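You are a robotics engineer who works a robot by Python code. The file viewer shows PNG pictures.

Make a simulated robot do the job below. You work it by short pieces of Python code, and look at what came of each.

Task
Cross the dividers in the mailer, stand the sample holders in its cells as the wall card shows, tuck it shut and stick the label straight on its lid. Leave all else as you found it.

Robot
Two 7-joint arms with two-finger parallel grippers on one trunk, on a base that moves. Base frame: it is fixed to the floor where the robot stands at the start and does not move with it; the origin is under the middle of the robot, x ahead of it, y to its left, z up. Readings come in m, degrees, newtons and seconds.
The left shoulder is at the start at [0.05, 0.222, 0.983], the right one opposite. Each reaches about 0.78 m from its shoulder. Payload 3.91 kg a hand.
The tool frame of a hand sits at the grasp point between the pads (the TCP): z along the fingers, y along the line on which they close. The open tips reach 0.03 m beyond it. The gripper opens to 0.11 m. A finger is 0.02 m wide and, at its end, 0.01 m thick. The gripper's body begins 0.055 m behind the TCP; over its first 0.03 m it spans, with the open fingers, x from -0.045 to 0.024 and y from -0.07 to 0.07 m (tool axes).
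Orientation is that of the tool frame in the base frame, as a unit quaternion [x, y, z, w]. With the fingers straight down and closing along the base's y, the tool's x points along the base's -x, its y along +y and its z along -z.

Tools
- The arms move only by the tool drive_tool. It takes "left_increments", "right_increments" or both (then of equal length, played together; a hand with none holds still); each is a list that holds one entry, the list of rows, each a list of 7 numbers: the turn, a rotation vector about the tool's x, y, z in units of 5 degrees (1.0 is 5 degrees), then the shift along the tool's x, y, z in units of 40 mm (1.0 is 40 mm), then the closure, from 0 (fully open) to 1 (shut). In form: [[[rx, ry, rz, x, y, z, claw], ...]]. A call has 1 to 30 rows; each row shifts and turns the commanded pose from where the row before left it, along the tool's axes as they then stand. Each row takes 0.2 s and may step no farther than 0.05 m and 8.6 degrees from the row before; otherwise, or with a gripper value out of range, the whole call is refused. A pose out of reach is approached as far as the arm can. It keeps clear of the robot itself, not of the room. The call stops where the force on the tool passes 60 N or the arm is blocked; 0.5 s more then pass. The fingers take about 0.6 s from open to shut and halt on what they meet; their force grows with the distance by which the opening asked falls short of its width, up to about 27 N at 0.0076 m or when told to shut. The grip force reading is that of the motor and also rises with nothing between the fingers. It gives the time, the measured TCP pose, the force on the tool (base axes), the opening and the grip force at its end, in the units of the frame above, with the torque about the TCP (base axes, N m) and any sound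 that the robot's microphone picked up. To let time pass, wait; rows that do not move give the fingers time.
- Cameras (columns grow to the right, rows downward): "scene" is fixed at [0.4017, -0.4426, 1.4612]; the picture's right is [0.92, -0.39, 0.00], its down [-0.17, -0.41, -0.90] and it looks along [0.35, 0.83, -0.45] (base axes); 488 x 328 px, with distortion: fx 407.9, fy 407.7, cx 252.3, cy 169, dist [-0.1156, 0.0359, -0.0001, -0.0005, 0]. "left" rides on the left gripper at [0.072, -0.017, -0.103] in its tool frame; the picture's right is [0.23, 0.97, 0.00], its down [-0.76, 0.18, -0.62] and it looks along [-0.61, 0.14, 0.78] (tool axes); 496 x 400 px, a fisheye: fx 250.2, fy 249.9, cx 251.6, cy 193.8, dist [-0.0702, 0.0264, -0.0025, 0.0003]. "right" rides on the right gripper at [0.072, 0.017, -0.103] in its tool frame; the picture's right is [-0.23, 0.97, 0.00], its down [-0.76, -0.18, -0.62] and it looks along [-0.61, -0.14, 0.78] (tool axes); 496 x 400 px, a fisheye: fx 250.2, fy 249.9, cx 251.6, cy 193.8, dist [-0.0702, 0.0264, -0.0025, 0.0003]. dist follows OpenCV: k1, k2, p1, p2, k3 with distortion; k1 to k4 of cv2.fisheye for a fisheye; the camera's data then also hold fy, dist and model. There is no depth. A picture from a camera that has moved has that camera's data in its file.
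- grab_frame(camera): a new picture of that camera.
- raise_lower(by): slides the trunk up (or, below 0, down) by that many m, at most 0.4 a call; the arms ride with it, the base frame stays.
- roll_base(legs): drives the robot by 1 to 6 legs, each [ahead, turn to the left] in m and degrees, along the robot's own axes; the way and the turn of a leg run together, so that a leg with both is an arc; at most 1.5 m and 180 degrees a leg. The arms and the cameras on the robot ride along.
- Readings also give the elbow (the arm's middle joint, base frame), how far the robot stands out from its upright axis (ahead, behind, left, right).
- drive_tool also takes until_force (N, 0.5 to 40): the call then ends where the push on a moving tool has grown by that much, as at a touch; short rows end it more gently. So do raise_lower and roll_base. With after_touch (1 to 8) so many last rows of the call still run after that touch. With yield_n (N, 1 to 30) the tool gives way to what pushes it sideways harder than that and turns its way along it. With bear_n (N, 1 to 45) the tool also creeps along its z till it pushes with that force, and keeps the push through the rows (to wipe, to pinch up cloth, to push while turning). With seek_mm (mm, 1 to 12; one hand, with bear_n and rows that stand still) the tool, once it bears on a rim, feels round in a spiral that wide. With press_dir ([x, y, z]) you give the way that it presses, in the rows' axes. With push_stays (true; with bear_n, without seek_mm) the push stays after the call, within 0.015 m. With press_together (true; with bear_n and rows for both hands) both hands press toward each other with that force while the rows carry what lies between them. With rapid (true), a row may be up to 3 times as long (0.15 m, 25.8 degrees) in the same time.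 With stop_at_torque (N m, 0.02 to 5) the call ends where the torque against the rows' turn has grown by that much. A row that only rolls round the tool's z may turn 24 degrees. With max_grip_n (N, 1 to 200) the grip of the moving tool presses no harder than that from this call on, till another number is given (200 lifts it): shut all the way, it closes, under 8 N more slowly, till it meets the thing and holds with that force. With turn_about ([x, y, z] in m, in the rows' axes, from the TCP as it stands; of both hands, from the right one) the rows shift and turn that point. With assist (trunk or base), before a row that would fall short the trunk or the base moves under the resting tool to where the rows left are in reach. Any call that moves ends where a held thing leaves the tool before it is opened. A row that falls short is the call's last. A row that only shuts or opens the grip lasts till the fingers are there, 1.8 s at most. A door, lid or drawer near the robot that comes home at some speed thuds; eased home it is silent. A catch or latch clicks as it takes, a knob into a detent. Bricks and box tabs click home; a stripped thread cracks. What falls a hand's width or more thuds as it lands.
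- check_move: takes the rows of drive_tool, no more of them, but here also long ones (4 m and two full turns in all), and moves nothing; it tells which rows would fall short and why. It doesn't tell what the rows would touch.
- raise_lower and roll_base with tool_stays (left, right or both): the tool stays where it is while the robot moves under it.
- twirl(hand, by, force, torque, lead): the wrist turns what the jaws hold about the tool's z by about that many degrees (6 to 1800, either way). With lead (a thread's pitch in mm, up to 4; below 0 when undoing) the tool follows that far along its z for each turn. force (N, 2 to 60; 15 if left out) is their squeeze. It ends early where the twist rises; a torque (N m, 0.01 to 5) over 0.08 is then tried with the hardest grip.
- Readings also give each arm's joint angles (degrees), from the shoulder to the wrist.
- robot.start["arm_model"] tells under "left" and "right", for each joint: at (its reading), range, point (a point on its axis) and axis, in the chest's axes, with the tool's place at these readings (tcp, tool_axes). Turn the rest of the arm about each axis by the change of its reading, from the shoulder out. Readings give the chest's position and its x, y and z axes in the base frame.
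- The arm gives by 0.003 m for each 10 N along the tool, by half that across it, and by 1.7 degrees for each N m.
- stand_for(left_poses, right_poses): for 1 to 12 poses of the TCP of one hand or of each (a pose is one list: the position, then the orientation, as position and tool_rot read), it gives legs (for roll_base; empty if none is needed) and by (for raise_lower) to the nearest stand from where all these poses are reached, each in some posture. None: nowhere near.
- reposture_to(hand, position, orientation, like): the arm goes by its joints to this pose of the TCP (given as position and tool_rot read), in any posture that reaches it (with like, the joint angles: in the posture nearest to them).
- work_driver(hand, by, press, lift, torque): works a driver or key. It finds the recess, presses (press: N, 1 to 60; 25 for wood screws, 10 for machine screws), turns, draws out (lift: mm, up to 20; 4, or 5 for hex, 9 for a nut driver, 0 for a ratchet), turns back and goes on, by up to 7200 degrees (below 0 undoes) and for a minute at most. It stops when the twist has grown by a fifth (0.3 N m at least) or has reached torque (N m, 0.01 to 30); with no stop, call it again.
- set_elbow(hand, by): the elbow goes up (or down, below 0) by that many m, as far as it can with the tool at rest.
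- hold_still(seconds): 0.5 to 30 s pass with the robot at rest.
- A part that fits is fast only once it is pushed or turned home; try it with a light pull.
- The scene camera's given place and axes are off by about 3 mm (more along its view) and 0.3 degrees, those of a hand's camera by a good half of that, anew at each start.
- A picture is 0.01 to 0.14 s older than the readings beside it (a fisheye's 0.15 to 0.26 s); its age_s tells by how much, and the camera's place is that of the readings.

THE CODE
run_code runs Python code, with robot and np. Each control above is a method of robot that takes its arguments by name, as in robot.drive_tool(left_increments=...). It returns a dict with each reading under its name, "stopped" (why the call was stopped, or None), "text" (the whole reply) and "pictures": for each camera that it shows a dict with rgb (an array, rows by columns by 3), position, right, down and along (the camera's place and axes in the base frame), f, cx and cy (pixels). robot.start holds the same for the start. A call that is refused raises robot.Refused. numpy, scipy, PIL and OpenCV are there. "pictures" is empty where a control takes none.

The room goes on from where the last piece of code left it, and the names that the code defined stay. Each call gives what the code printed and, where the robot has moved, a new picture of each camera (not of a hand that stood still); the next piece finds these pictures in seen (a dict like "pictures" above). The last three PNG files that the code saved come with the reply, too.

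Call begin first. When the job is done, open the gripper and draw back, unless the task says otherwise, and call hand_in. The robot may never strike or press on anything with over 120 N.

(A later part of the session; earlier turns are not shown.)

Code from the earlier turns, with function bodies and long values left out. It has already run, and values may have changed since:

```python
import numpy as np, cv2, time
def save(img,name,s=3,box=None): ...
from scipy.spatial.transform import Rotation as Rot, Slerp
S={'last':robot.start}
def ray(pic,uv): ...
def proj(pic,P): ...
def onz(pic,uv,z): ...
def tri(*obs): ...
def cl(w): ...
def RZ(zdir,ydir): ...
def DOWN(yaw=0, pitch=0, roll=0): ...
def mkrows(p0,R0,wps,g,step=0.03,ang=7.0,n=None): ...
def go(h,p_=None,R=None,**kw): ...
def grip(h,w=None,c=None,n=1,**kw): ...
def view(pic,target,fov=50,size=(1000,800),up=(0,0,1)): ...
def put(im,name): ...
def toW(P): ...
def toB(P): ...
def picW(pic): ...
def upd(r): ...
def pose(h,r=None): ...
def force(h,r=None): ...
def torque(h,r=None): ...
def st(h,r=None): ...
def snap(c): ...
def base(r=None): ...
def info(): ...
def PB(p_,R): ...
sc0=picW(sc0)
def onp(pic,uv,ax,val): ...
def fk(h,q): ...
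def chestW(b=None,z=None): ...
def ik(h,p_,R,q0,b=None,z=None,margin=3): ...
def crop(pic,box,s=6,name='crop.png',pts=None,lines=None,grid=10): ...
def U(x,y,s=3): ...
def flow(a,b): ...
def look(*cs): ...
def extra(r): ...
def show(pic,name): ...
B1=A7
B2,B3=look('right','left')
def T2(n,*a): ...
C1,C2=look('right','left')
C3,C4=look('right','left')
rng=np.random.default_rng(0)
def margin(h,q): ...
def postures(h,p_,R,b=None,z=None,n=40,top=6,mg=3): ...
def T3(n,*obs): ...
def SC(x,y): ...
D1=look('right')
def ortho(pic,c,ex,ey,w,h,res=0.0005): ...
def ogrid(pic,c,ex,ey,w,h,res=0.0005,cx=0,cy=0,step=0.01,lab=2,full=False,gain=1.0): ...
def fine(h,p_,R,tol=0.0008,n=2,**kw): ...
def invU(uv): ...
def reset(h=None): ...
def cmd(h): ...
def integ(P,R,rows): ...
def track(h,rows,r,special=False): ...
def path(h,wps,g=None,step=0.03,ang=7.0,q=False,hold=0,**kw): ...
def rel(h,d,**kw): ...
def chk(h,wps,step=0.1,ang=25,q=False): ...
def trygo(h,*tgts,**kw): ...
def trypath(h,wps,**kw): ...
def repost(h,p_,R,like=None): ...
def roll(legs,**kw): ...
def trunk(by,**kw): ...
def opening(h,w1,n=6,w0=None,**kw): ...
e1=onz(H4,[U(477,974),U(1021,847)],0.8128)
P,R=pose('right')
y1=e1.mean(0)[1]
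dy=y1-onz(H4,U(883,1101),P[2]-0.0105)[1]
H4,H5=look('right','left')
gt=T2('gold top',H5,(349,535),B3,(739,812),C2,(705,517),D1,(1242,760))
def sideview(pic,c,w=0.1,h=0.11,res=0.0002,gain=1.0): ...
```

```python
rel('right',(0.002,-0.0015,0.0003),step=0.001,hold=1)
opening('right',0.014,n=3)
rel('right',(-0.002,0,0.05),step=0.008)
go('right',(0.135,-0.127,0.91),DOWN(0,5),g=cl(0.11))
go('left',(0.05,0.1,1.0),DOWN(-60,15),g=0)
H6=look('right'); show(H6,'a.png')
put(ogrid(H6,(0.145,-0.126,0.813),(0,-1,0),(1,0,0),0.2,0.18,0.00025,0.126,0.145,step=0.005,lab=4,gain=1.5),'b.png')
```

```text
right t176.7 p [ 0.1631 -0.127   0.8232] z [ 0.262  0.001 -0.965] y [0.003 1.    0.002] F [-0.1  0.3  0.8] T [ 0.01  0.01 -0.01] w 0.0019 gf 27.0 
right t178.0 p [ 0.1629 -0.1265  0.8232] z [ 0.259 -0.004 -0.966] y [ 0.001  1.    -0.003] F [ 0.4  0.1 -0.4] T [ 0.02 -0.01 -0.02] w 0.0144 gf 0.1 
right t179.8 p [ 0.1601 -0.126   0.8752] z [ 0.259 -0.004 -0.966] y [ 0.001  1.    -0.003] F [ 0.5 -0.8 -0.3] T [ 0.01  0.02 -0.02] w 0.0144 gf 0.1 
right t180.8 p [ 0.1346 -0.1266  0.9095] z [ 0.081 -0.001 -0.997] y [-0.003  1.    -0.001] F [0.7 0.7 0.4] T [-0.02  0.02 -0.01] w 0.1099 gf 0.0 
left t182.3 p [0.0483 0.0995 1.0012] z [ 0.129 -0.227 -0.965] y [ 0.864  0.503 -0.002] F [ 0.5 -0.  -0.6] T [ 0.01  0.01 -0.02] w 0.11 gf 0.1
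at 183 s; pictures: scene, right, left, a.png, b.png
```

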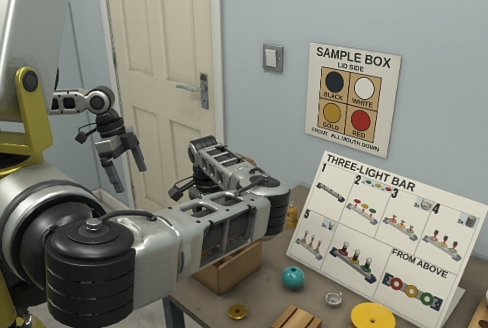

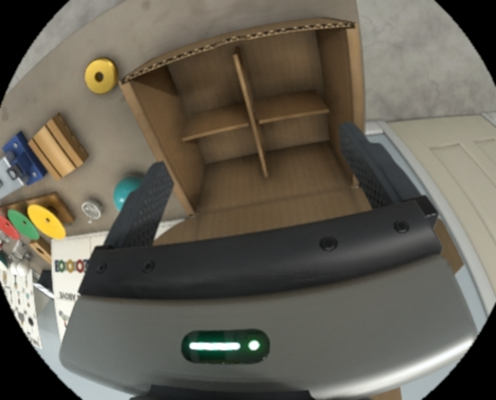

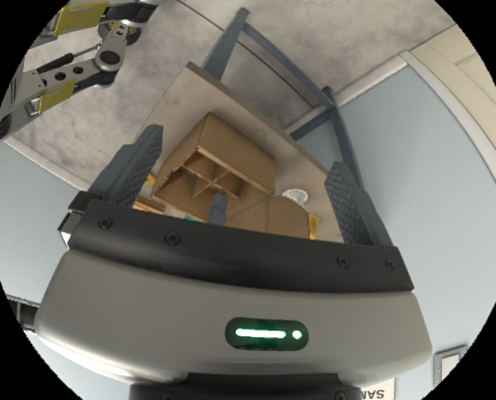

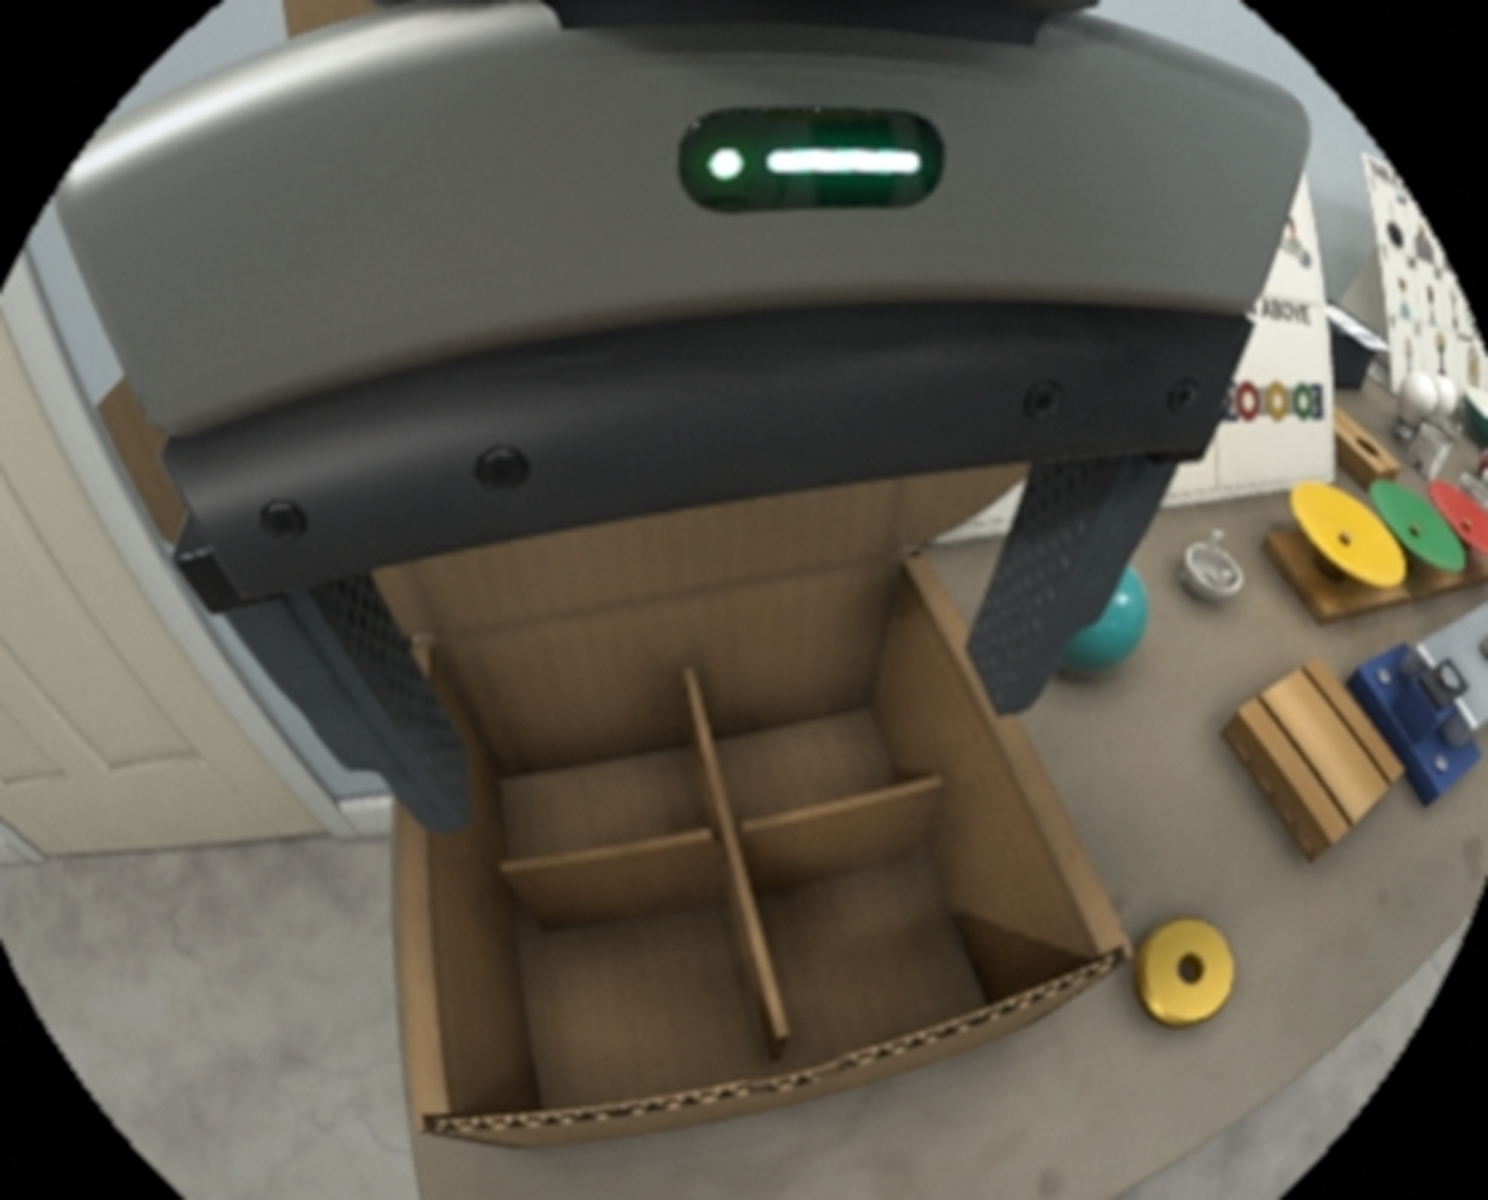

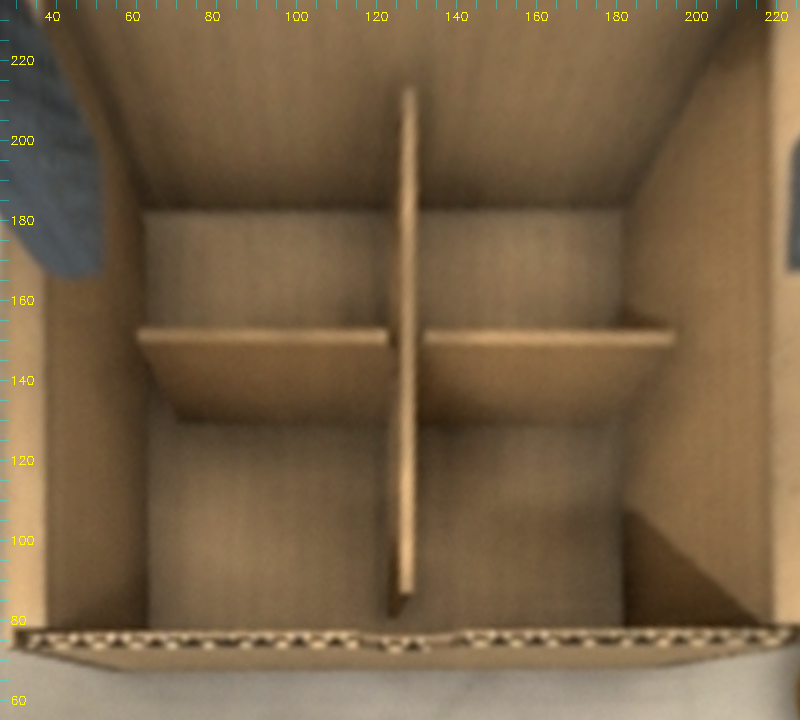

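```python
from scipy.spatial import cKDTree
print('red',onz(B1,U(543,748),0.7625),onz(B1,U(523,687),0.829),'black',onz(B1,U(726,745),0.7625),onz(B1,U(717,682),0.829))
print('foot',onz(B1,U(591,828),0.763),'wall',onz(B1,[U(600,702),U(780,703)],0.76),onz(H5,U(77,679),0.76),'corner',onz(H5,U(1108,968),0.76))
def quad(a,b,c,d=0.008):
    a,b,c=map(np.array,(a,b,c)); n=max(2,int(np.linalg.norm(b-a)/d)+1); m=max(2,int(np.linalg.norm(c-a)/d)+1)
    u,v=np.meshgrid(np.linspace(0,1,n),np.linspace(0,1,m)); return a+u.reshape(-1,1)*(b-a)+v.reshape(-1,1)*(c-a)
def boxp(x0,x1,y0,y1,z0,z1,top=True):
    L=[quad((x0,y0,z0),(x1,y0,z0),(x0,y0,z1)),quad((x0,y1,z0),(x1,y1,z0),(x0,y1,z1)),quad((x0,y0,z0),(x0,y1,z0),(x0,y0,z1)),quad((x1,y0,z0),(x1,y1,z0),(x1,y0,z1))]
    if top: L.append(quad((x0,y0,z1),(x1,y0,z1),(x0,y1,z1)))
    return np.vstack(L)
def sph(c,r):
    v=rng.normal(size=(300,3)); return np.array(c)+r*v/np.linalg.norm(v,axis=1)[:,None]
def cyl(c,r,z0,z1):
    a=np.linspace(0,2*np.pi,24,endpoint=False); return np.array([[c[0]+r*np.cos(t),c[1]+r*np.sin(t),z] for t in a for z in np.linspace(z0,z1,8)])
def holder(c): return np.vstack([cyl(c,0.0285,0.76,0.765),cyl(c,0.019,0.765,0.812),cyl(c,0.005,0.812,0.831)])
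OB={'wall':quad((0.645,-1.4,0.76),(0.645,0.8,0.76),(0.645,-1.4,1.4),0.015),
 'table':quad((0,-1.9,0.76),(0.645,-1.9,0.76),(0,-0.005,0.76),0.015),
 'card':quad((0.302,-0.229,0.762),(0.302,-0.643,0.762),(0.446,-0.229,1.027),0.005),
 'card2':quad((0.447,-1.005,0.762),(0.447,-1.42,0.762),(0.59,-1.005,1.027)),
 'disp':boxp(0.443,0.555,-0.917,-0.799,0.76,0.835),'label':quad((0.416,-0.828,0.835),(0.45,-0.828,0.835),(0.416,-0.889,0.835)),
 'bulb':sph((0.449,-0.714,0.82),0.024),'bulb2':sph((0.358,-0.868,0.819),0.024),'bulb3':sph((0.358,-0.932,0.819),0.024),
 'wood':boxp(0.295,0.48,-0.75,-0.69,0.76,0.778),'socks':boxp(0.2,0.32,-0.95,-0.8,0.76,0.81),
 'discs':boxp(0.17,0.28,-0.8,-0.47,0.76,0.81),'bar':boxp(0.06,0.16,-1.0,-0.45,0.76,0.83),'teal':sph((0.227,-0.307,0.782),0.024),'lamp':boxp(0.1,0.4,-1.35,-1.1,0.76,0.95),
 'box':np.vstack([boxp(0.073,0.217,-0.209,-0.044,0.76,0.847,False),boxp(0.0755,0.2155,-0.2005,-0.0525,0.8,0.847,False)]),
 'lid':np.vstack([quad((0.216,-0.053,0.847),(0.216,-0.2,0.847),(0.218,-0.053,1.06)),quad((0.216,0.018,0.87),(0.216,-0.27,0.87),(0.216,0.018,0.975))]),
 'gold':holder((0.435,-0.132)),'white':holder((0.336,-0.093)),'black':holder((0.587,-0.727)),'red':holder((0.585,-0.6))}
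def handpts(h,w=0.05):
    L=[boxp(-0.026,0.024,-0.056,0.056,-0.1,-0.055),quad((-0.026,-0.056,-0.1),(0.024,-0.056,-0.1),(-0.026,0.056,-0.1)),boxp(-0.046,-0.026,-0.018,0.018,-0.095,-0.058)]
    for s in (1,-1):
        L+=[boxp(-0.01,0.01,*sorted((s*w/2,s*(w/2+0.01))),0,0.03),boxp(-0.01,0.01,*sorted((s*w/2,s*(w/2+0.015))),-0.055,0)]
    P=np.vstack(L); Rr=np.zeros(len(P)); cy=0.017 if h=='right' else -0.017
    ex_=[((0,0,-z),0.035) for z in np.arange(0.115,0.2,0.01)]+[((0.082,cy,-0.112),0.023)]+[((x,cy*x/0.08,-0.125),0.007) for x in (0.04,0.05,0.06)]
    return np.vstack([P,[e[0] for e in ex_]]),np.r_[Rr,[e[1] for e in ex_]]
TREES={}
def clear(h,p_,R,pts=None,w=0.05,skip=()):
    HP,HR=handpts(h,w); P=R.apply(HP)+np.array(p_); Rr=HR
    if pts is not None:
        for a,b,r0_,r1_ in ((pts[1],pts[3],0.05,0.05),(pts[3],pts[4],0.05,0.04),(pts[4],pts[5],0.036,0.03)):
            t=np.linspace(0,1,20)[:,None]; P=np.vstack([P,a+t*(b-a)]); Rr=np.r_[Rr,np.linspace(r0_,r1_,20)]
    out={}
    for k,v in OB.items():
        if k in skip: continue
        if k not in TREES or TREES[k][0] is not v: TREES[k]=(v,cKDTree(v))
        d=TREES[k][1].query(P,distance_upper_bound=0.15)[0]-Rr; out[k]=d.min()
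    return sorted([(round(v*1000) if np.isfinite(v) else 999,k) for k,v in out.items()])[:3]
def test(h,p_,R,b=None,z=None,q0=None,w=0.05,skip=(),lab=''):
    q,e,a,pts=ik(h,p_,R,q0 if q0 is not None else [80,30,-95,70,85,-75,40],b,z)
    print(lab,h,np.round(p_,3),'err %.3f %.0f'%(e,a),'q',q.round(0),'m%.0f'%margin(h,q).min(),'el',pts[3].round(2),clear(h,p_,R,pts,w,skip))
    return q
def TCPfor(c,R,ztip=0.79,back=0.022):
    # the finger's axis passes the holder's axis at height ztip+0.008
    return np.array([c[0],c[1],ztip+0.008])-R.apply([0,0,back])
for b in ((-0.05,0.33,-60),(0.0,0.35,-70),(-0.1,0.3,-50)):
    print(b)
    for lab,c,R,sk in (('gold',(0.435,-0.132),DOWN(-60,20),('gold',)),('white',(0.336,-0.093),DOWN(-70,20),('white',)),('cellW',(0.181,-0.161),DOWN(0,20),()),('cellG',(0.115,-0.094),DOWN(0,20),())):
        test('left',TCPfor(c,R),R,b,1.15,w=0.045,skip=sk,lab=lab)
```

```text
red [ 0.576  -0.5784  0.7625] [ 0.5712 -0.5801  0.829 ] black [ 0.5905 -0.7263  0.7625] [ 0.5844 -0.7263  0.829 ]
foot [ 0.4953 -0.6429  0.763 ] wall [[ 0.6411 -0.6091  0.76  ]
 [ 0.6466 -0.7634  0.76  ]] [ 0.6326 -0.0005  0.76  ] corner [-0.0054 -0.0035  0.76  ]
(-0.05, 0.33, -60)
gold left [ 0.431 -0.125  0.819] err 0.000 0 q [ 76.  22. -96.  53.  74. -57.  37.] m45 el [0.39 0.21 1.08] [(27, 'table'), (44, 'white'), (73, 'card')]
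white left [ 0.333 -0.086  0.819] err 0.000 0 q [  77.   29. -100.   81.   65.  -59.   51.] m47 el [0.41 0.23 1.09] [(27, 'table'), (39, 'lid'), (52, 'box')]
cellW left [ 0.173 -0.161  0.819] err 0.004 0 q [ 71. -20. -90.  29.  57. -85. 114.] m3 el [0.19 0.11 1.06] [(2, 'box'), (19, 'lid'), (28, 'table')]
cellG left [ 0.107 -0.094  0.819] err 0.000 0 q [  74.  -14. -101.   59.   66.  -91.  137.] m9 el [0.23 0.12 1.07] [(4, 'box'), (27, 'table'), (42, 'lid')]
(0.0, 0.35, -70)
gold left [ 0.431 -0.125  0.819] err 0.000 0 q [ 77.  35. -98.  70.  69. -59.  53.] m49 el [0.46 0.2  1.09] [(27, 'table'), (44, 'white'), (73, 'card')]
white left [ 0.333 -0.086  0.819] err 0.000 0 q [  78.   36. -102.   91.   60.  -62.   65.] m45 el [0.46 0.2  1.09] [(27, 'table'), (39, 'lid'), (52, 'box')]
cellW left [ 0.173 -0.161  0.819] err 0.000 0 q [  75.  -15. -100.   33.   70.  -85.  123.] m8 el [0.23 0.09 1.07] [(2, 'box'), (7, 'lid'), (28, 'table')]
cellG left [ 0.107 -0.094  0.819] err 0.000 0 q [  74.  -11. -100.   59.   68.  -92.  143.] m12 el [0.25 0.09 1.07] [(4, 'box'), (27, 'table'), (32, 'lid')]
(-0.1, 0.3, -50)
gold left [ 0.431 -0.125  0.819] err 0.000 0 q [ 75.   5. -92.  27.  81. -56.  14.] m25 el [0.29 0.19 1.07] [(27, 'table'), (44, 'white'), (73, 'card')]
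white left [ 0.333 -0.086  0.819] err 0.000 0 q [ 76.  21. -98.  71.  70. -57.  37.] m44 el [0.35 0.25 1.08] [(27, 'table'), (39, 'lid'), (52, 'box')]
cellW left [ 0.173 -0.161  0.819] err 0.016 1 q [ 73. -20. -97.  35.  62. -82. 111.] m3 el [0.18 0.13 1.07] [(2, 'box'), (19, 'lid'), (28, 'table')]
cellG left [ 0.107 -0.094  0.819] err 0.000 0 q [  74.  -15. -101.   61.   64.  -89.  131.] m8 el [0.2  0.14 1.07] [(4, 'box'), (27, 'table'), (54, 'lid')]
at 183 s; pictures: none, as the robot has not moved
```

```python
OB['red']=holder((0.575,-0.579))
for b in ((-0.02,0.31,-85),(-0.02,0.29,-80)):
    print(b)
    for lab,c,R,sk in (('gold',(0.435,-0.132),DOWN(-60,20),('gold',)),('white',(0.336,-0.093),DOWN(-70,20),('white',)),('cellW',(0.181,-0.161),DOWN(0,20),()),('cellG',(0.115,-0.094),DOWN(0,20),())):
        test('left',TCPfor(c,R),R,b,1.18,w=0.045,skip=sk,lab=lab)
def BR(x,y,z,b=None):
    b=base() if b is None else b; return np.array([b[0],b[1],0])+Rot.from_euler('z',b[2],degrees=True).apply([x,y,z])
def wrap(a): return (a+180)%360-180
def legs_to(wps,hd,b=None):
    b=np.array(base() if b is None else b,float); L=[]
    for w in wps:
        d=np.array(w[:2])-b[:2]; a=np.degrees(np.arctan2(d[1],d[0])); s=np.linalg.norm(d)
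        if len(w)>2 and w[2]<0: a+=180; s=-s
        t=wrap(a-b[2])
        if abs(t)>0.3: L.append([0,t])
        L.append([s,0]); b=np.array([w[0],w[1],a])
    if hd is not None and abs(wrap(hd-b[2]))>0.3: L.append([0,wrap(hd-b[2])])
    return L
trypath('right',[((0.08,-0.15,1.0),DOWN(0,5)),(BR(0.33,-0.2,1.14),DOWN(0,10))])
trypath('left',[(BR(0.33,0.2,1.14),DOWN(0,10))])
info()
```

```text
(-0.02, 0.31, -85)
gold left [ 0.431 -0.125  0.819] err 0.000 0 q [  72.   66. -102.   91.   61.  -52.   64.] m45 el [0.48 0.17 1.13] [(27, 'table'), (44, 'white'), (73, 'card')]
white left [ 0.333 -0.086  0.819] err 0.000 0 q [  72.   65. -105.  110.   49.  -57.   76.] m34 el [0.48 0.17 1.13] [(27, 'table'), (39, 'lid'), (52, 'box')]
cellW left [ 0.173 -0.161  0.819] err 0.000 0 q [  73.   21. -100.   76.   66.  -87.  146.] m26 el [0.32 0.02 1.09] [(-32, 'lid'), (2, 'box'), (28, 'table')]
cellG left [ 0.107 -0.094  0.819] err 0.000 0 q [  71.   17. -100.   89.   65.  -93.  162.] m10 el [0.3  0.01 1.08] [(-19, 'lid'), (4, 'box'), (27, 'table')]
(-0.02, 0.29, -80)
gold left [ 0.431 -0.125  0.819] err 0.000 0 q [  73.   61. -102.   91.   60.  -53.   64.] m45 el [0.48 0.17 1.13] [(27, 'table'), (44, 'white'), (73, 'card')]
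white left [ 0.333 -0.086  0.819] err 0.000 0 q [  72.   61. -105.  110.   48.  -58.   75.] m34 el [0.48 0.17 1.12] [(27, 'table'), (39, 'lid'), (52, 'box')]
cellW left [ 0.173 -0.161  0.819] err 0.000 0 q [  73.   16. -100.   76.   66.  -88.  146.] m26 el [0.32 0.02 1.09] [(-32, 'lid'), (2, 'box'), (28, 'table')]
cellG left [ 0.107 -0.094  0.819] err 0.000 0 q [  70.   12. -101.   89.   64.  -94.  161.] m11 el [0.3  0.01 1.08] [(-18, 'lid'), (4, 'box'), (27, 'table')]
right t186.0 p [ 0.0008 -0.4035  1.1418] z [ 0.165  0.003 -0.986] y [-0.007  1.     0.001] F [-0.2 -0.5 -1.3] T [-0.03  0.01  0.  ] w 0.1099 gf 0.0 
left t188.2 p [ 0.0004 -0.003   1.1407] z [ 0.179  0.001 -0.984] y [-0.003  1.     0.001] F [-0.7  0.4  0.2] T [ 0.03 -0.01 -0.03] w 0.11 gf 0.0 
base [-0.3289 -0.201  -0.3   ] chest z 1.1804 out [0.367, 0.293, 0.524, 0.524] trunk [-0.425, 0.057]
left t188.2 p [ 0.0004 -0.003   1.1407] z [ 0.179  0.001 -0.984] y [-0.003  1.     0.001] F [-0.7  0.4  0.2] T [ 0.03 -0.01 -0.03] w 0.11 gf 0.0 
    joints [117.2, 58.2, -86.0, 129.2, 108.7, -98.5, 73.0] elbow [-0.1238  0.2656  1.26  ]
right t188.2 p [ 0.0012 -0.4033  1.1414] z [ 0.164 -0.003 -0.986] y [-0.006  1.    -0.004] F [-0.1  0.9 -0.6] T [0.   0.05 0.02] w 0.1099 gf 0.1 
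    joints [104.3, 56.6, -71.5, 128.1, 106.4, -105.9, 73.7] elbow [-0.1118 -0.6656  1.2346]
at 188 s; pictures: scene, right, left
```

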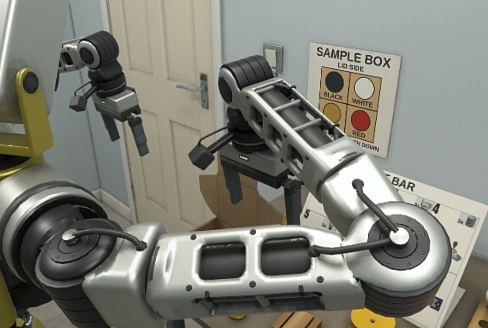

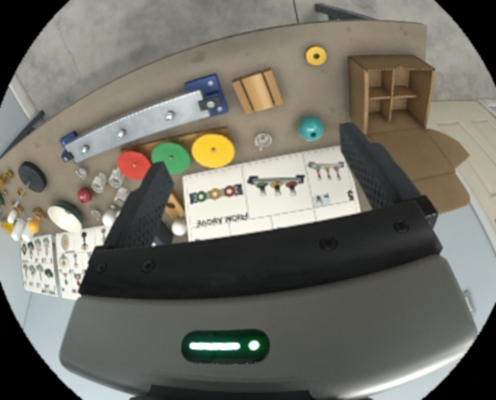

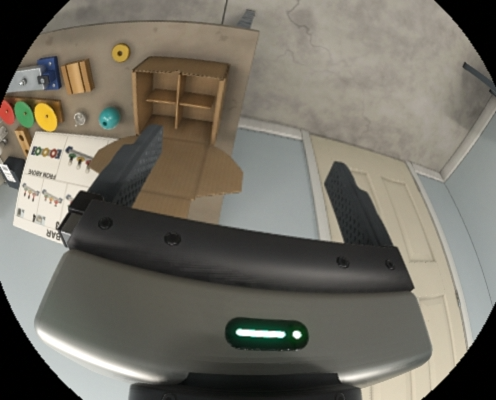

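```python
L=legs_to([(-0.33,0.33),(-0.03,0.33)],-65); print(L)
roll(L); info()
```

```text
[[0, np.float64(90.41349229868683)], [np.float64(0.5310358300907827), 0], [0, np.float64(-90.11349229868681)], [np.float64(0.30000000000000004), 0], [0, np.float64(-65.0)]]
base [ -0.0402   0.3457 -62.6   ]
base [ -0.0402   0.3457 -62.6   ] chest z 1.1807 out [0.366, 0.293, 0.525, 0.525] trunk [-0.422, 0.06]
left t203.5 p [0.2864 0.1416 1.1402] z [ 0.081 -0.158 -0.984] y [ 0.887  0.461 -0.001] F [-0.7  0.5  0. ] T [ 0.03  0.01 -0.04] w 0.11 gf 0.0 
    joints [117.0, 58.3, -85.8, 129.2, 108.7, -98.5, 72.8] elbow [0.4662 0.3762 1.2581]
right t203.5 p [-0.0682 -0.0431  1.1418] z [ 0.077 -0.154 -0.985] y [ 0.885  0.465 -0.003] F [ 0.1  0.5 -0.1] T [-0.01  0.03  0.  ] w 0.1099 gf 0.1 
    joints [104.2, 56.7, -71.3, 128.4, 106.1, -105.7, 74.0] elbow [-0.3519 -0.0632  1.2306]
at 203 s; pictures: scene, right, left
```

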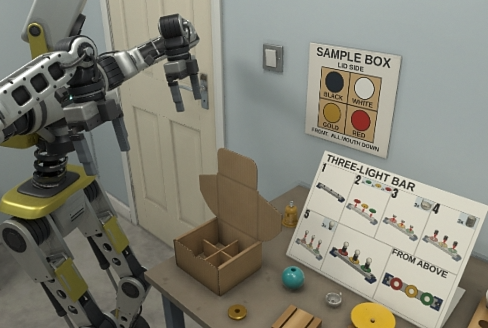

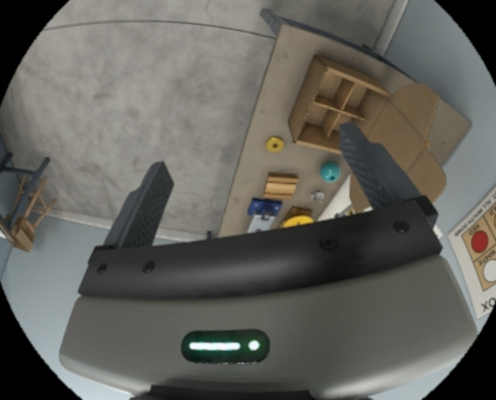

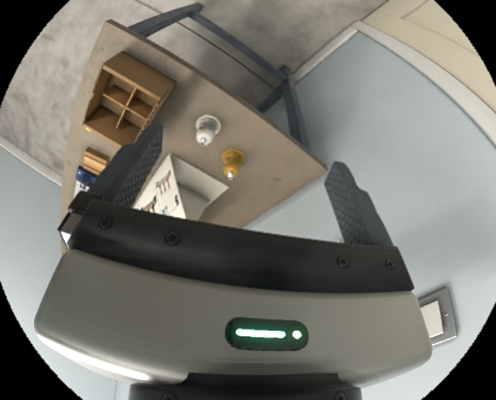

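```python
def ring(c,r,z,n=25):
    a=np.linspace(0,2*np.pi,n); return np.c_[c[0]+r*np.cos(a),c[1]+r*np.sin(a),np.full(n,z)]
def topo(pic,c,z,w=0.1,res=0.0002,gain=1.0): return ogrid(pic,(c[0],c[1],z),(0,-1,0),(1,0,0),w,w,res,-c[1],c[0],step=0.005,gain=gain)
cW=np.array([0.336,-0.093]); Rw=DOWN(-70,20)
test('left',TCPfor(cW,Rw),Rw,w=0.06,skip=('white',))
trypath('left',[((0.34,0.03,1.0),Rw),(TCPfor(cW,Rw)+[0,0.0,0.075],Rw)],g=cl(0.065))
J1=look('left'); show(J1,'a.png')
put(np.hstack([topo(J1,cW,0.7625),topo(J1,cW,0.831)]),'b.png')
```

```text
left [ 0.333 -0.086  0.819] err 0.000 0 q [  74.   28. -101.   77.   63.  -56.   53.] m46 el [0.41 0.23 1.1 ] [(27, 'table'), (39, 'lid'), (51, 'gold')]
left t206.5 p [ 0.3335 -0.0856  0.8933] z [ 0.116 -0.321 -0.94 ] y [ 0.938  0.346 -0.003] F [-0.1  0.   0.2] T [-0.01  0.01  0.  ] w 0.0656 gf 0.0
at 207 s; pictures: scene, left, a.png, b.png
```

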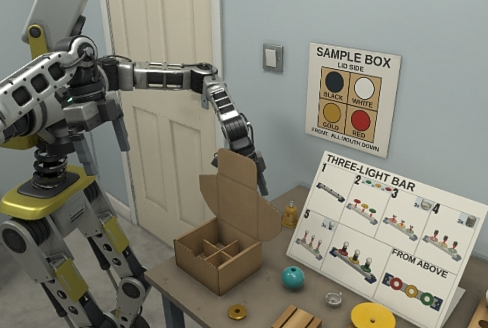

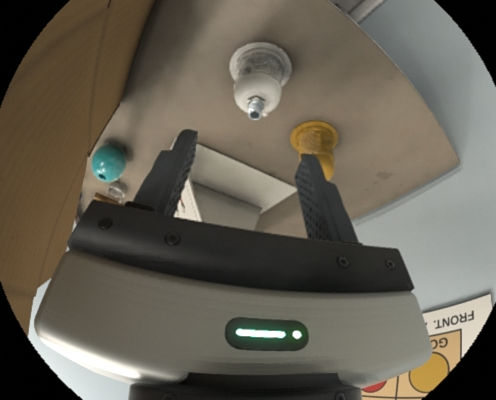

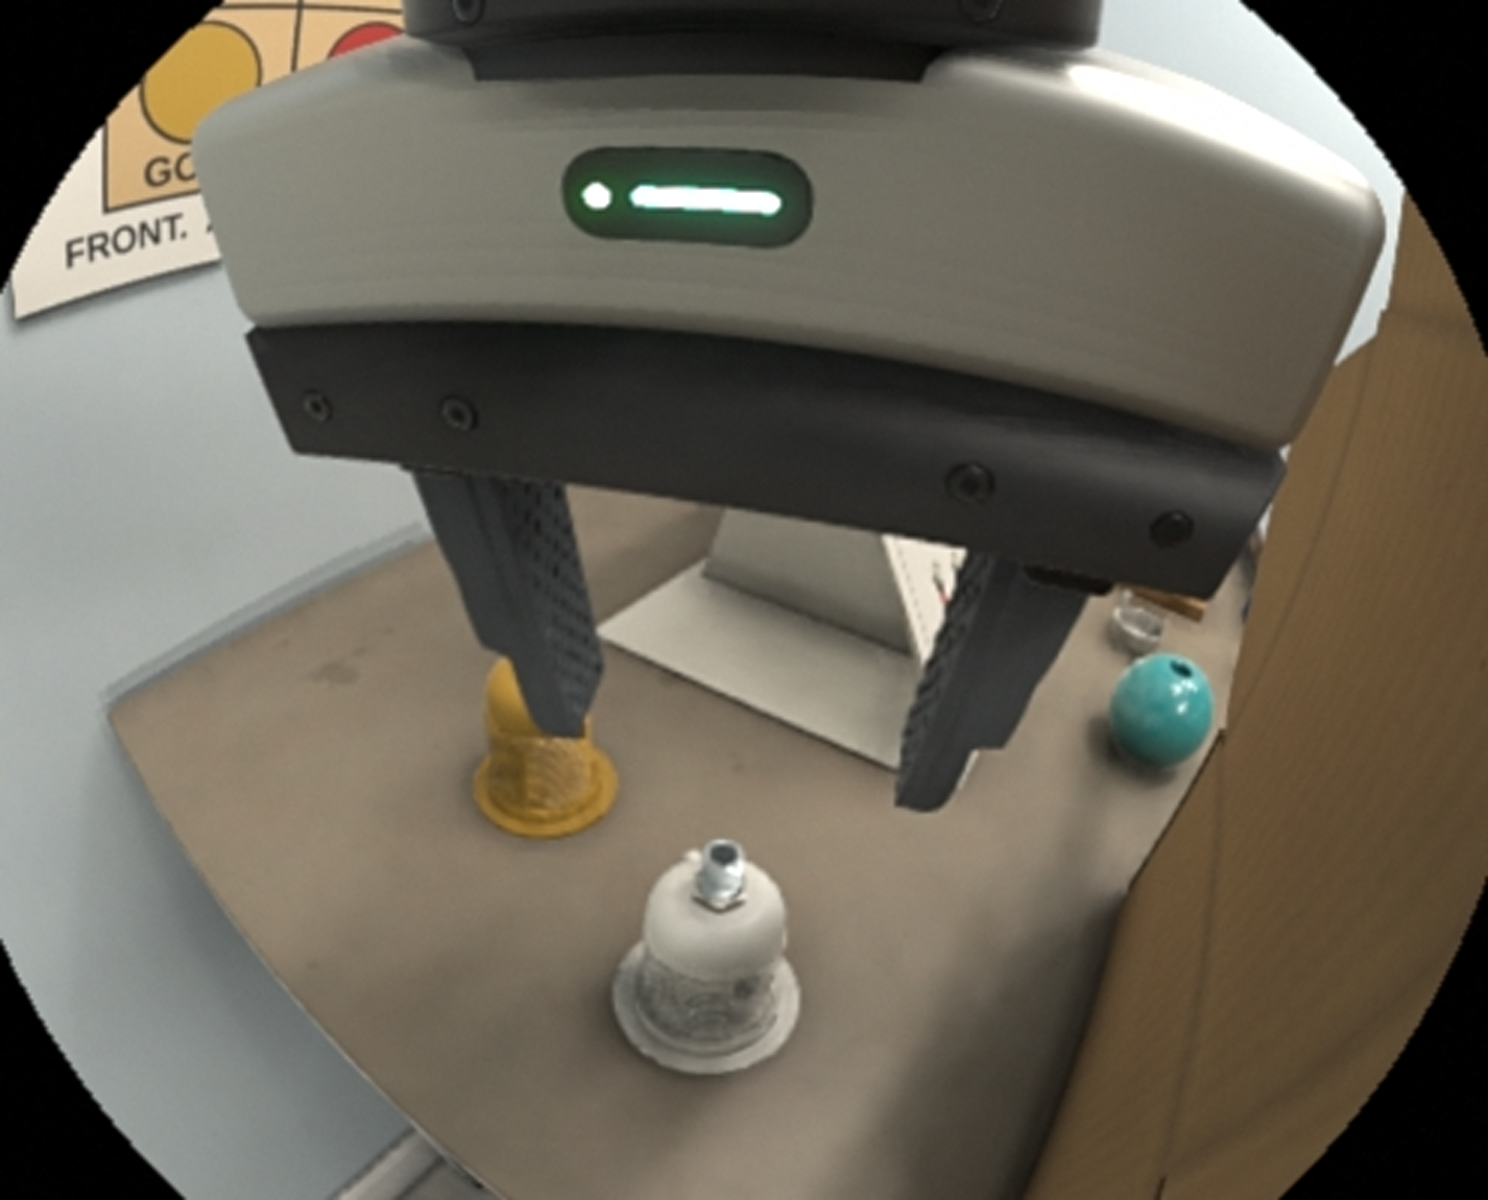

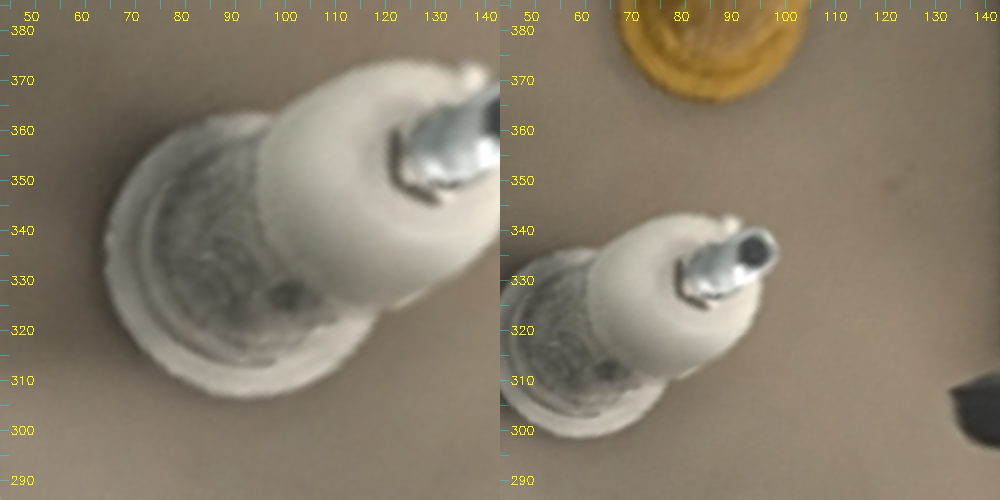

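```python
cW=np.array([0.3355,-0.093])
go('left',TCPfor(cW,Rw),Rw,step=0.012,hold=2,g=cl(0.06))
J2=look('left'); show(J2,'a.png')
grip('left',c=1.0,max_grip_n=15); upd(robot.hold_still(seconds=0.5)); st('left')
PG,RG=pose('left'); offW=np.array([cW[0],cW[1],0.76])-PG; print('offset',offW)
rel('left',(0,0,0.05),step=0.01,hold=3)
J3=look('left'); show(J3,'b.png'); st('left')
```

```text
left t208.8 p [ 0.3316 -0.0832  0.8187] z [ 0.114 -0.325 -0.939] y [ 0.94   0.342 -0.005] F [0.6 0.1 0.1] T [-0.    0.04  0.03] w 0.0601 gf 0.1 
left t210.9 p [ 0.3318 -0.0832  0.8191] z [ 0.115 -0.324 -0.939] y [ 0.94   0.341 -0.003] F [-0.1  0.2  0.3] T [0.06 0.01 0.02] w 0.0368 gf 13.3 
left t211.4 p [ 0.3318 -0.0832  0.8191] z [ 0.115 -0.324 -0.939] y [ 0.94   0.341 -0.003] F [ 0.7 -0.9  0.2] T [ 0.05  0.01 -0.01] w 0.0368 gf 13.1 
offset [ 0.0037 -0.0098 -0.0591]
left t213.1 p [ 0.3334 -0.0831  0.8699] z [ 0.115 -0.324 -0.939] y [ 0.94   0.341 -0.003] F [-0.5 -0.3 -0.3] T [-0.01  0.02 -0.02] w 0.0368 gf 13.2 
left t213.6 p [ 0.3332 -0.083   0.8695] z [ 0.115 -0.324 -0.939] y [ 0.94   0.341 -0.003] F [ 0.8  0.5 -0.8] T [0.01 0.01 0.03] w 0.0368 gf 12.7
at 214 s; pictures: scene, left, a.png, b.png
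```

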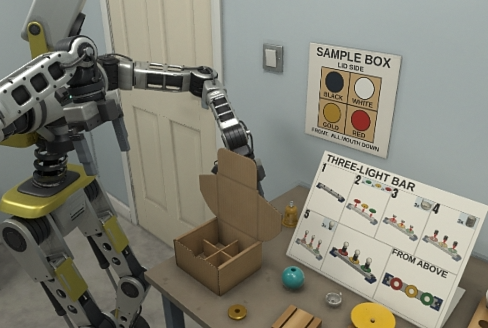

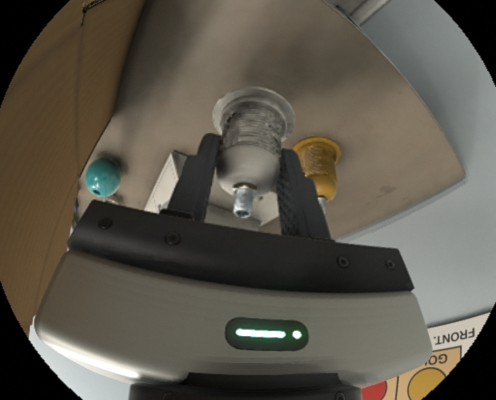

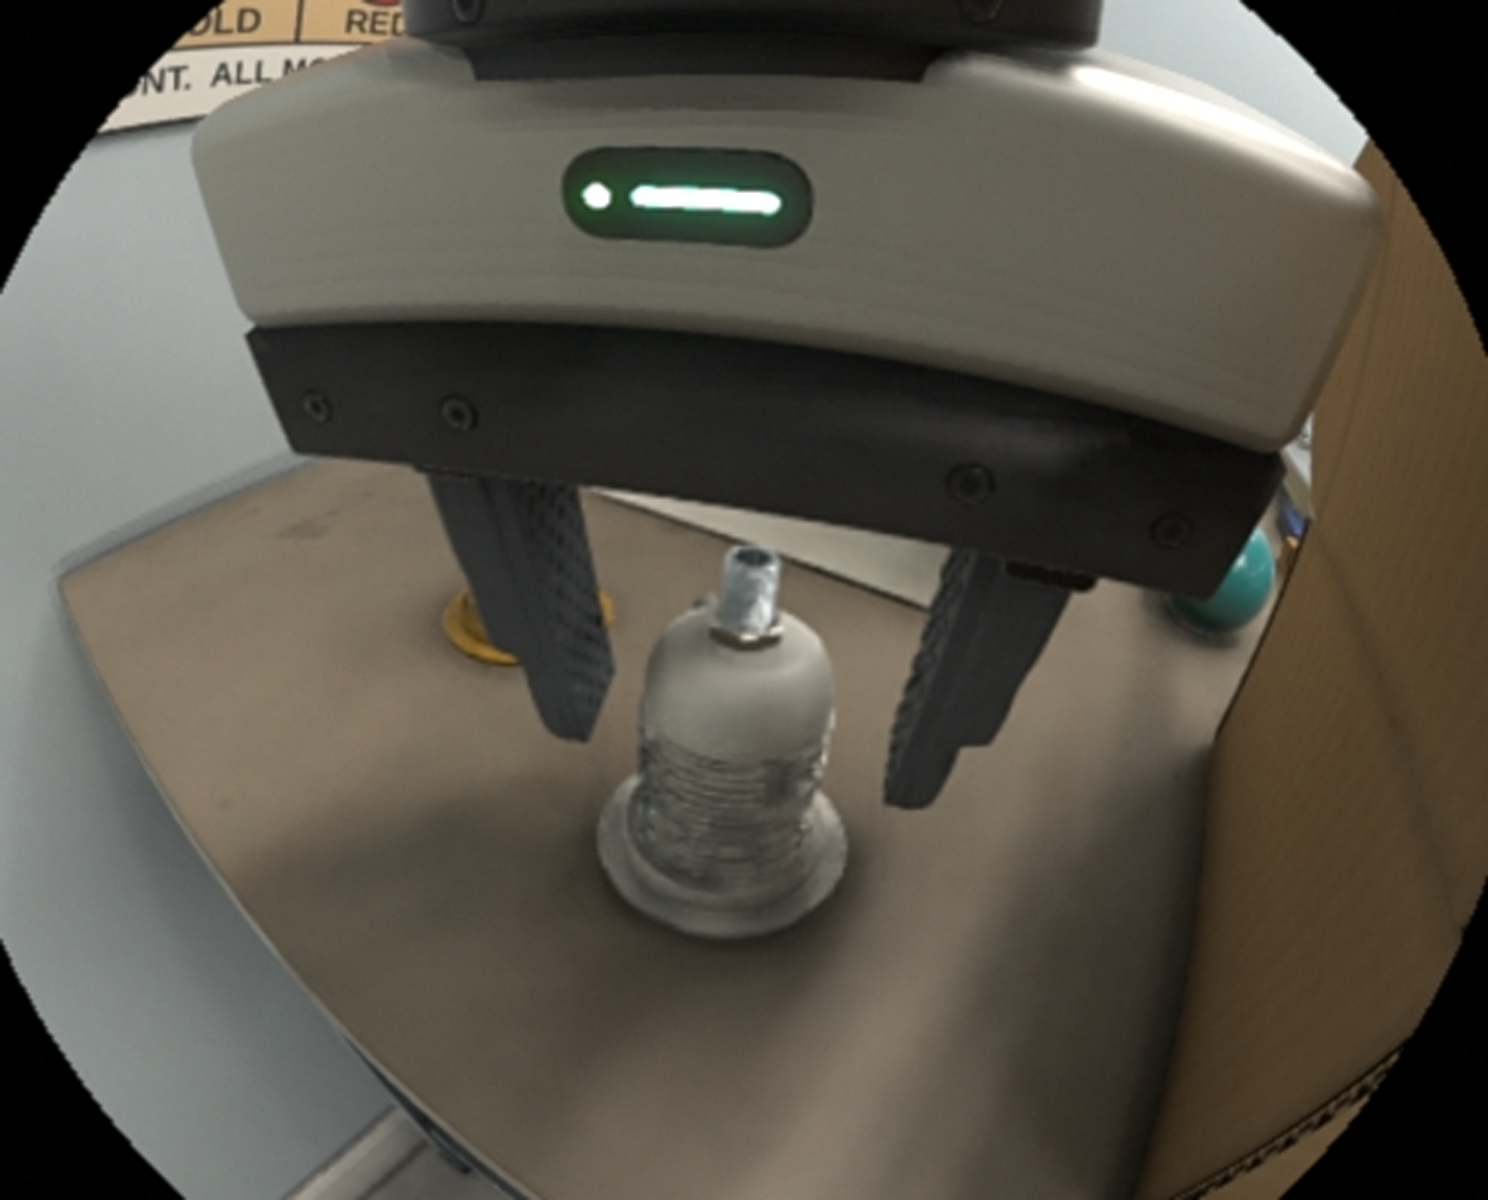

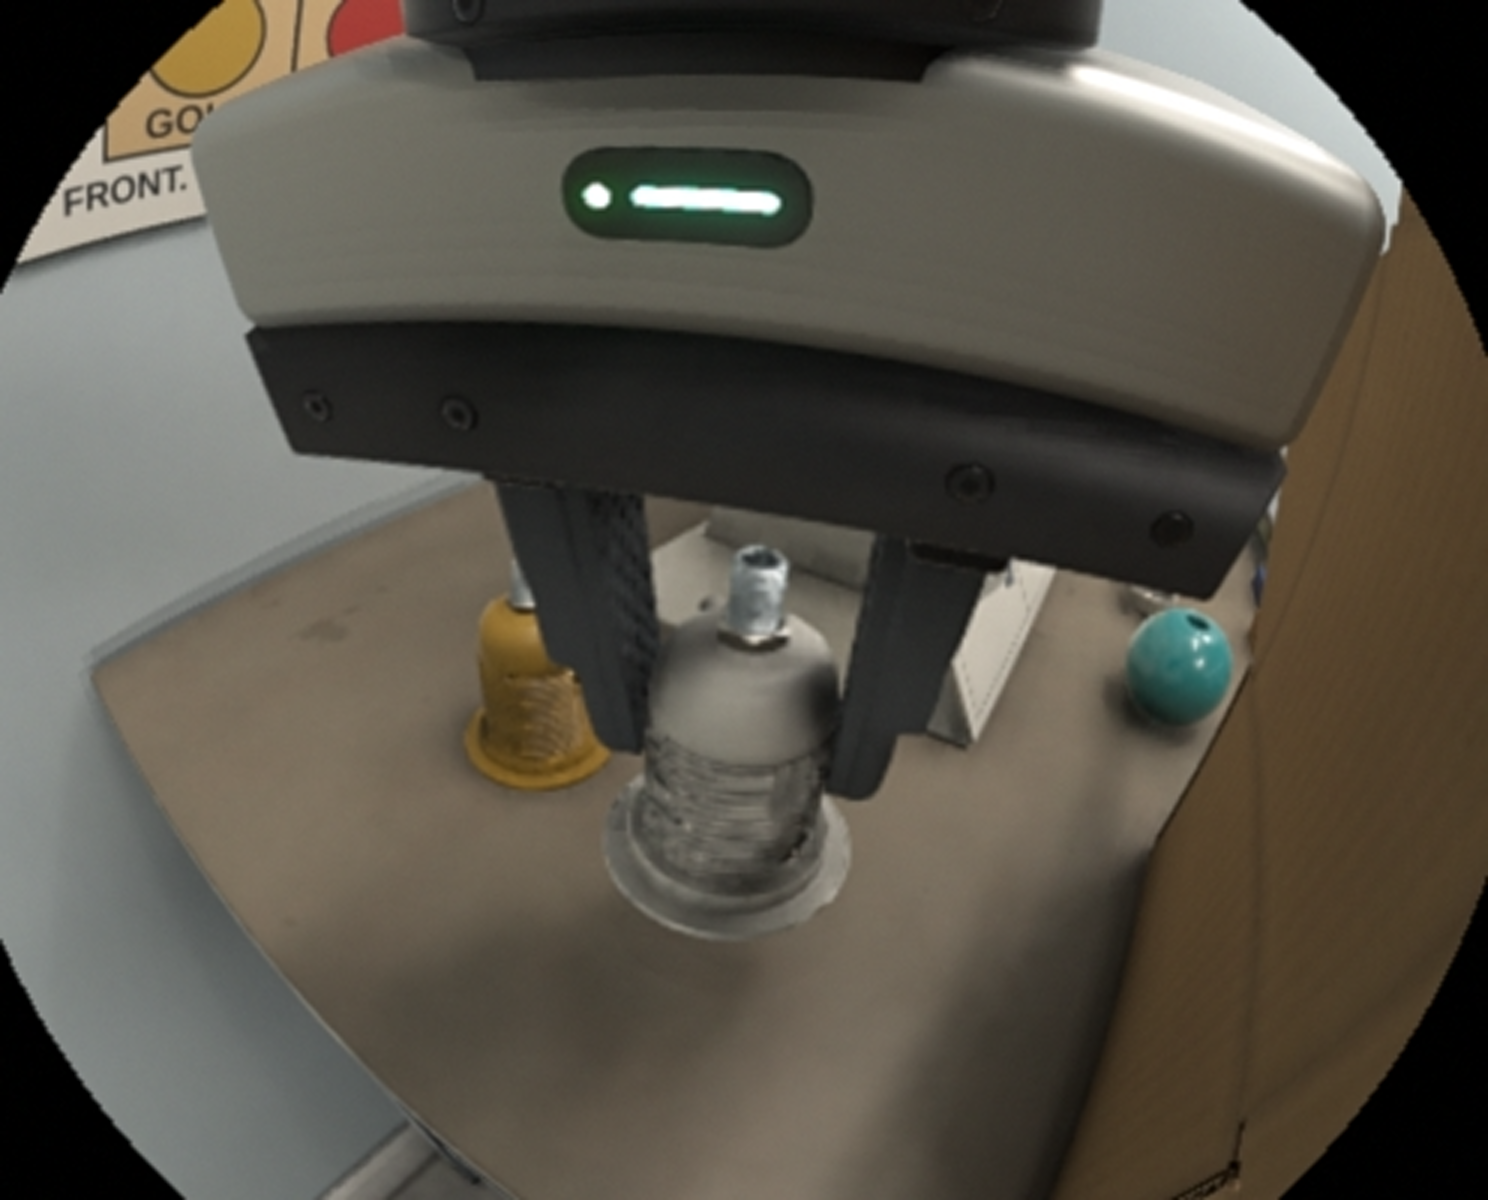

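```python
del OB['white']
b=base()
trypath('left',[((0.34,-0.03,1.0),Rw),(BR(0.36,0.2,1.17),DOWN(b[2],20))])
roll(legs_to([(-0.33,0.34,-1),(-0.33,-0.2)],0)); info()
```

```text
left t216.7 p [0.3015 0.1182 1.1729] z [ 0.155 -0.306 -0.939] y [ 0.892  0.452 -0.   ] F [-0.6  0.6 -1.3] T [0.   0.01 0.02] w 0.0368 gf 13.2 
base [-0.3172 -0.2084  1.1   ]
base [-0.3172 -0.2084  1.1   ] chest z 1.1833 out [0.381, 0.293, 0.525, 0.526] trunk [-0.426, 0.056]
left t231.9 p [0.036  0.0048 1.1693] z [ 0.341  0.008 -0.94 ] y [-0.019  1.     0.002] F [ 0.3  0.3 -0.7] T [-0.02 -0.01  0.01] w 0.0368 gf 13.7 
    joints [118.2, 58.1, -83.3, 127.6, 101.9, -98.1, 70.2] elbow [-0.1243  0.2614  1.2689]
right t231.9 p [ 0.0207 -0.3991  1.1411] z [ 0.175  0.002 -0.985] y [-0.027  1.    -0.003] F [-0.3  0.   0.9] T [-0.01  0.    0.  ] w 0.1099 gf 0.0 
    joints [103.6, 56.9, -71.4, 128.9, 105.5, -105.4, 74.1] elbow [-0.0841 -0.662   1.2331]
at 232 s; pictures: scene, right, left
```

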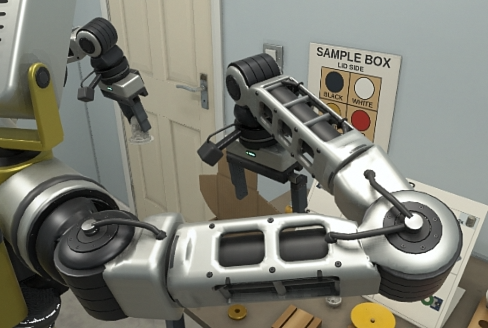

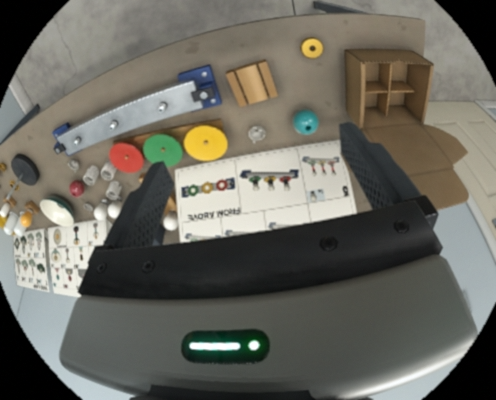

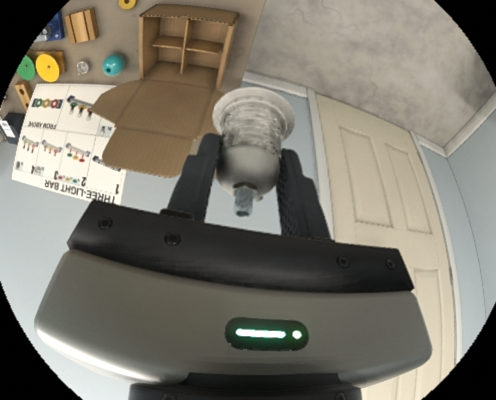

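```python
R20=DOWN(0,20)
def hp(c,zb,off=(0.0105,0.0591)): return np.array([c[0]-off[0],c[1],zb+off[1]])
cell=(0.182,-0.161)
test('left',hp(cell,0.763),R20,q0=S['last']['left_joint angles'],w=0.045)
trypath('left',[((0.08,-0.1,1.0),R20),(hp((0.17,-0.161),0.87),R20)])
go('left',hp(cell,0.855),R20); go('left',hp(cell,0.822),R20,step=0.01,hold=2)
K1=look('left'); show(K1,'a.png')
put(np.hstack([ogrid(K1,(0.165,-0.14,z),(0,-1,0),(1,0,0),0.15,0.15,0.00025,0.14,0.165,step=0.005,lab=4,gain=1.4) for z in (0.813,0.8245)]),'b.png')
```

```text
left [ 0.172 -0.161  0.822] err 0.000 0 q [  77.   16. -108.   86.   57.  -63.   82.] m39 el [0.01 0.09 1.11] [(2, 'box'), (21, 'lid'), (31, 'table')]
left t234.8 p [ 0.1586 -0.1628  0.9294] z [ 0.344 -0.001 -0.939] y [-0.003  1.    -0.002] F [ 0.2 -0.1 -0.5] T [ 0.   -0.02 -0.03] w 0.0368 gf 13.5 
left t235.5 p [ 0.1728 -0.1604  0.9147] z [ 0.343 -0.005 -0.939] y [ 0.007  1.    -0.003] F [-1.   0.7 -0.8] T [0.02 0.04 0.04] w 0.0368 gf 13.2 
left t236.8 p [ 0.172  -0.1603  0.8833] z [ 0.34  -0.001 -0.94 ] y [-0.001  1.    -0.001] F [ 0.   0.3 -1.6] T [-0.03 -0.03  0.01] w 0.0368 gf 13.3
at 237 s; pictures: scene, left, a.png, b.png
```

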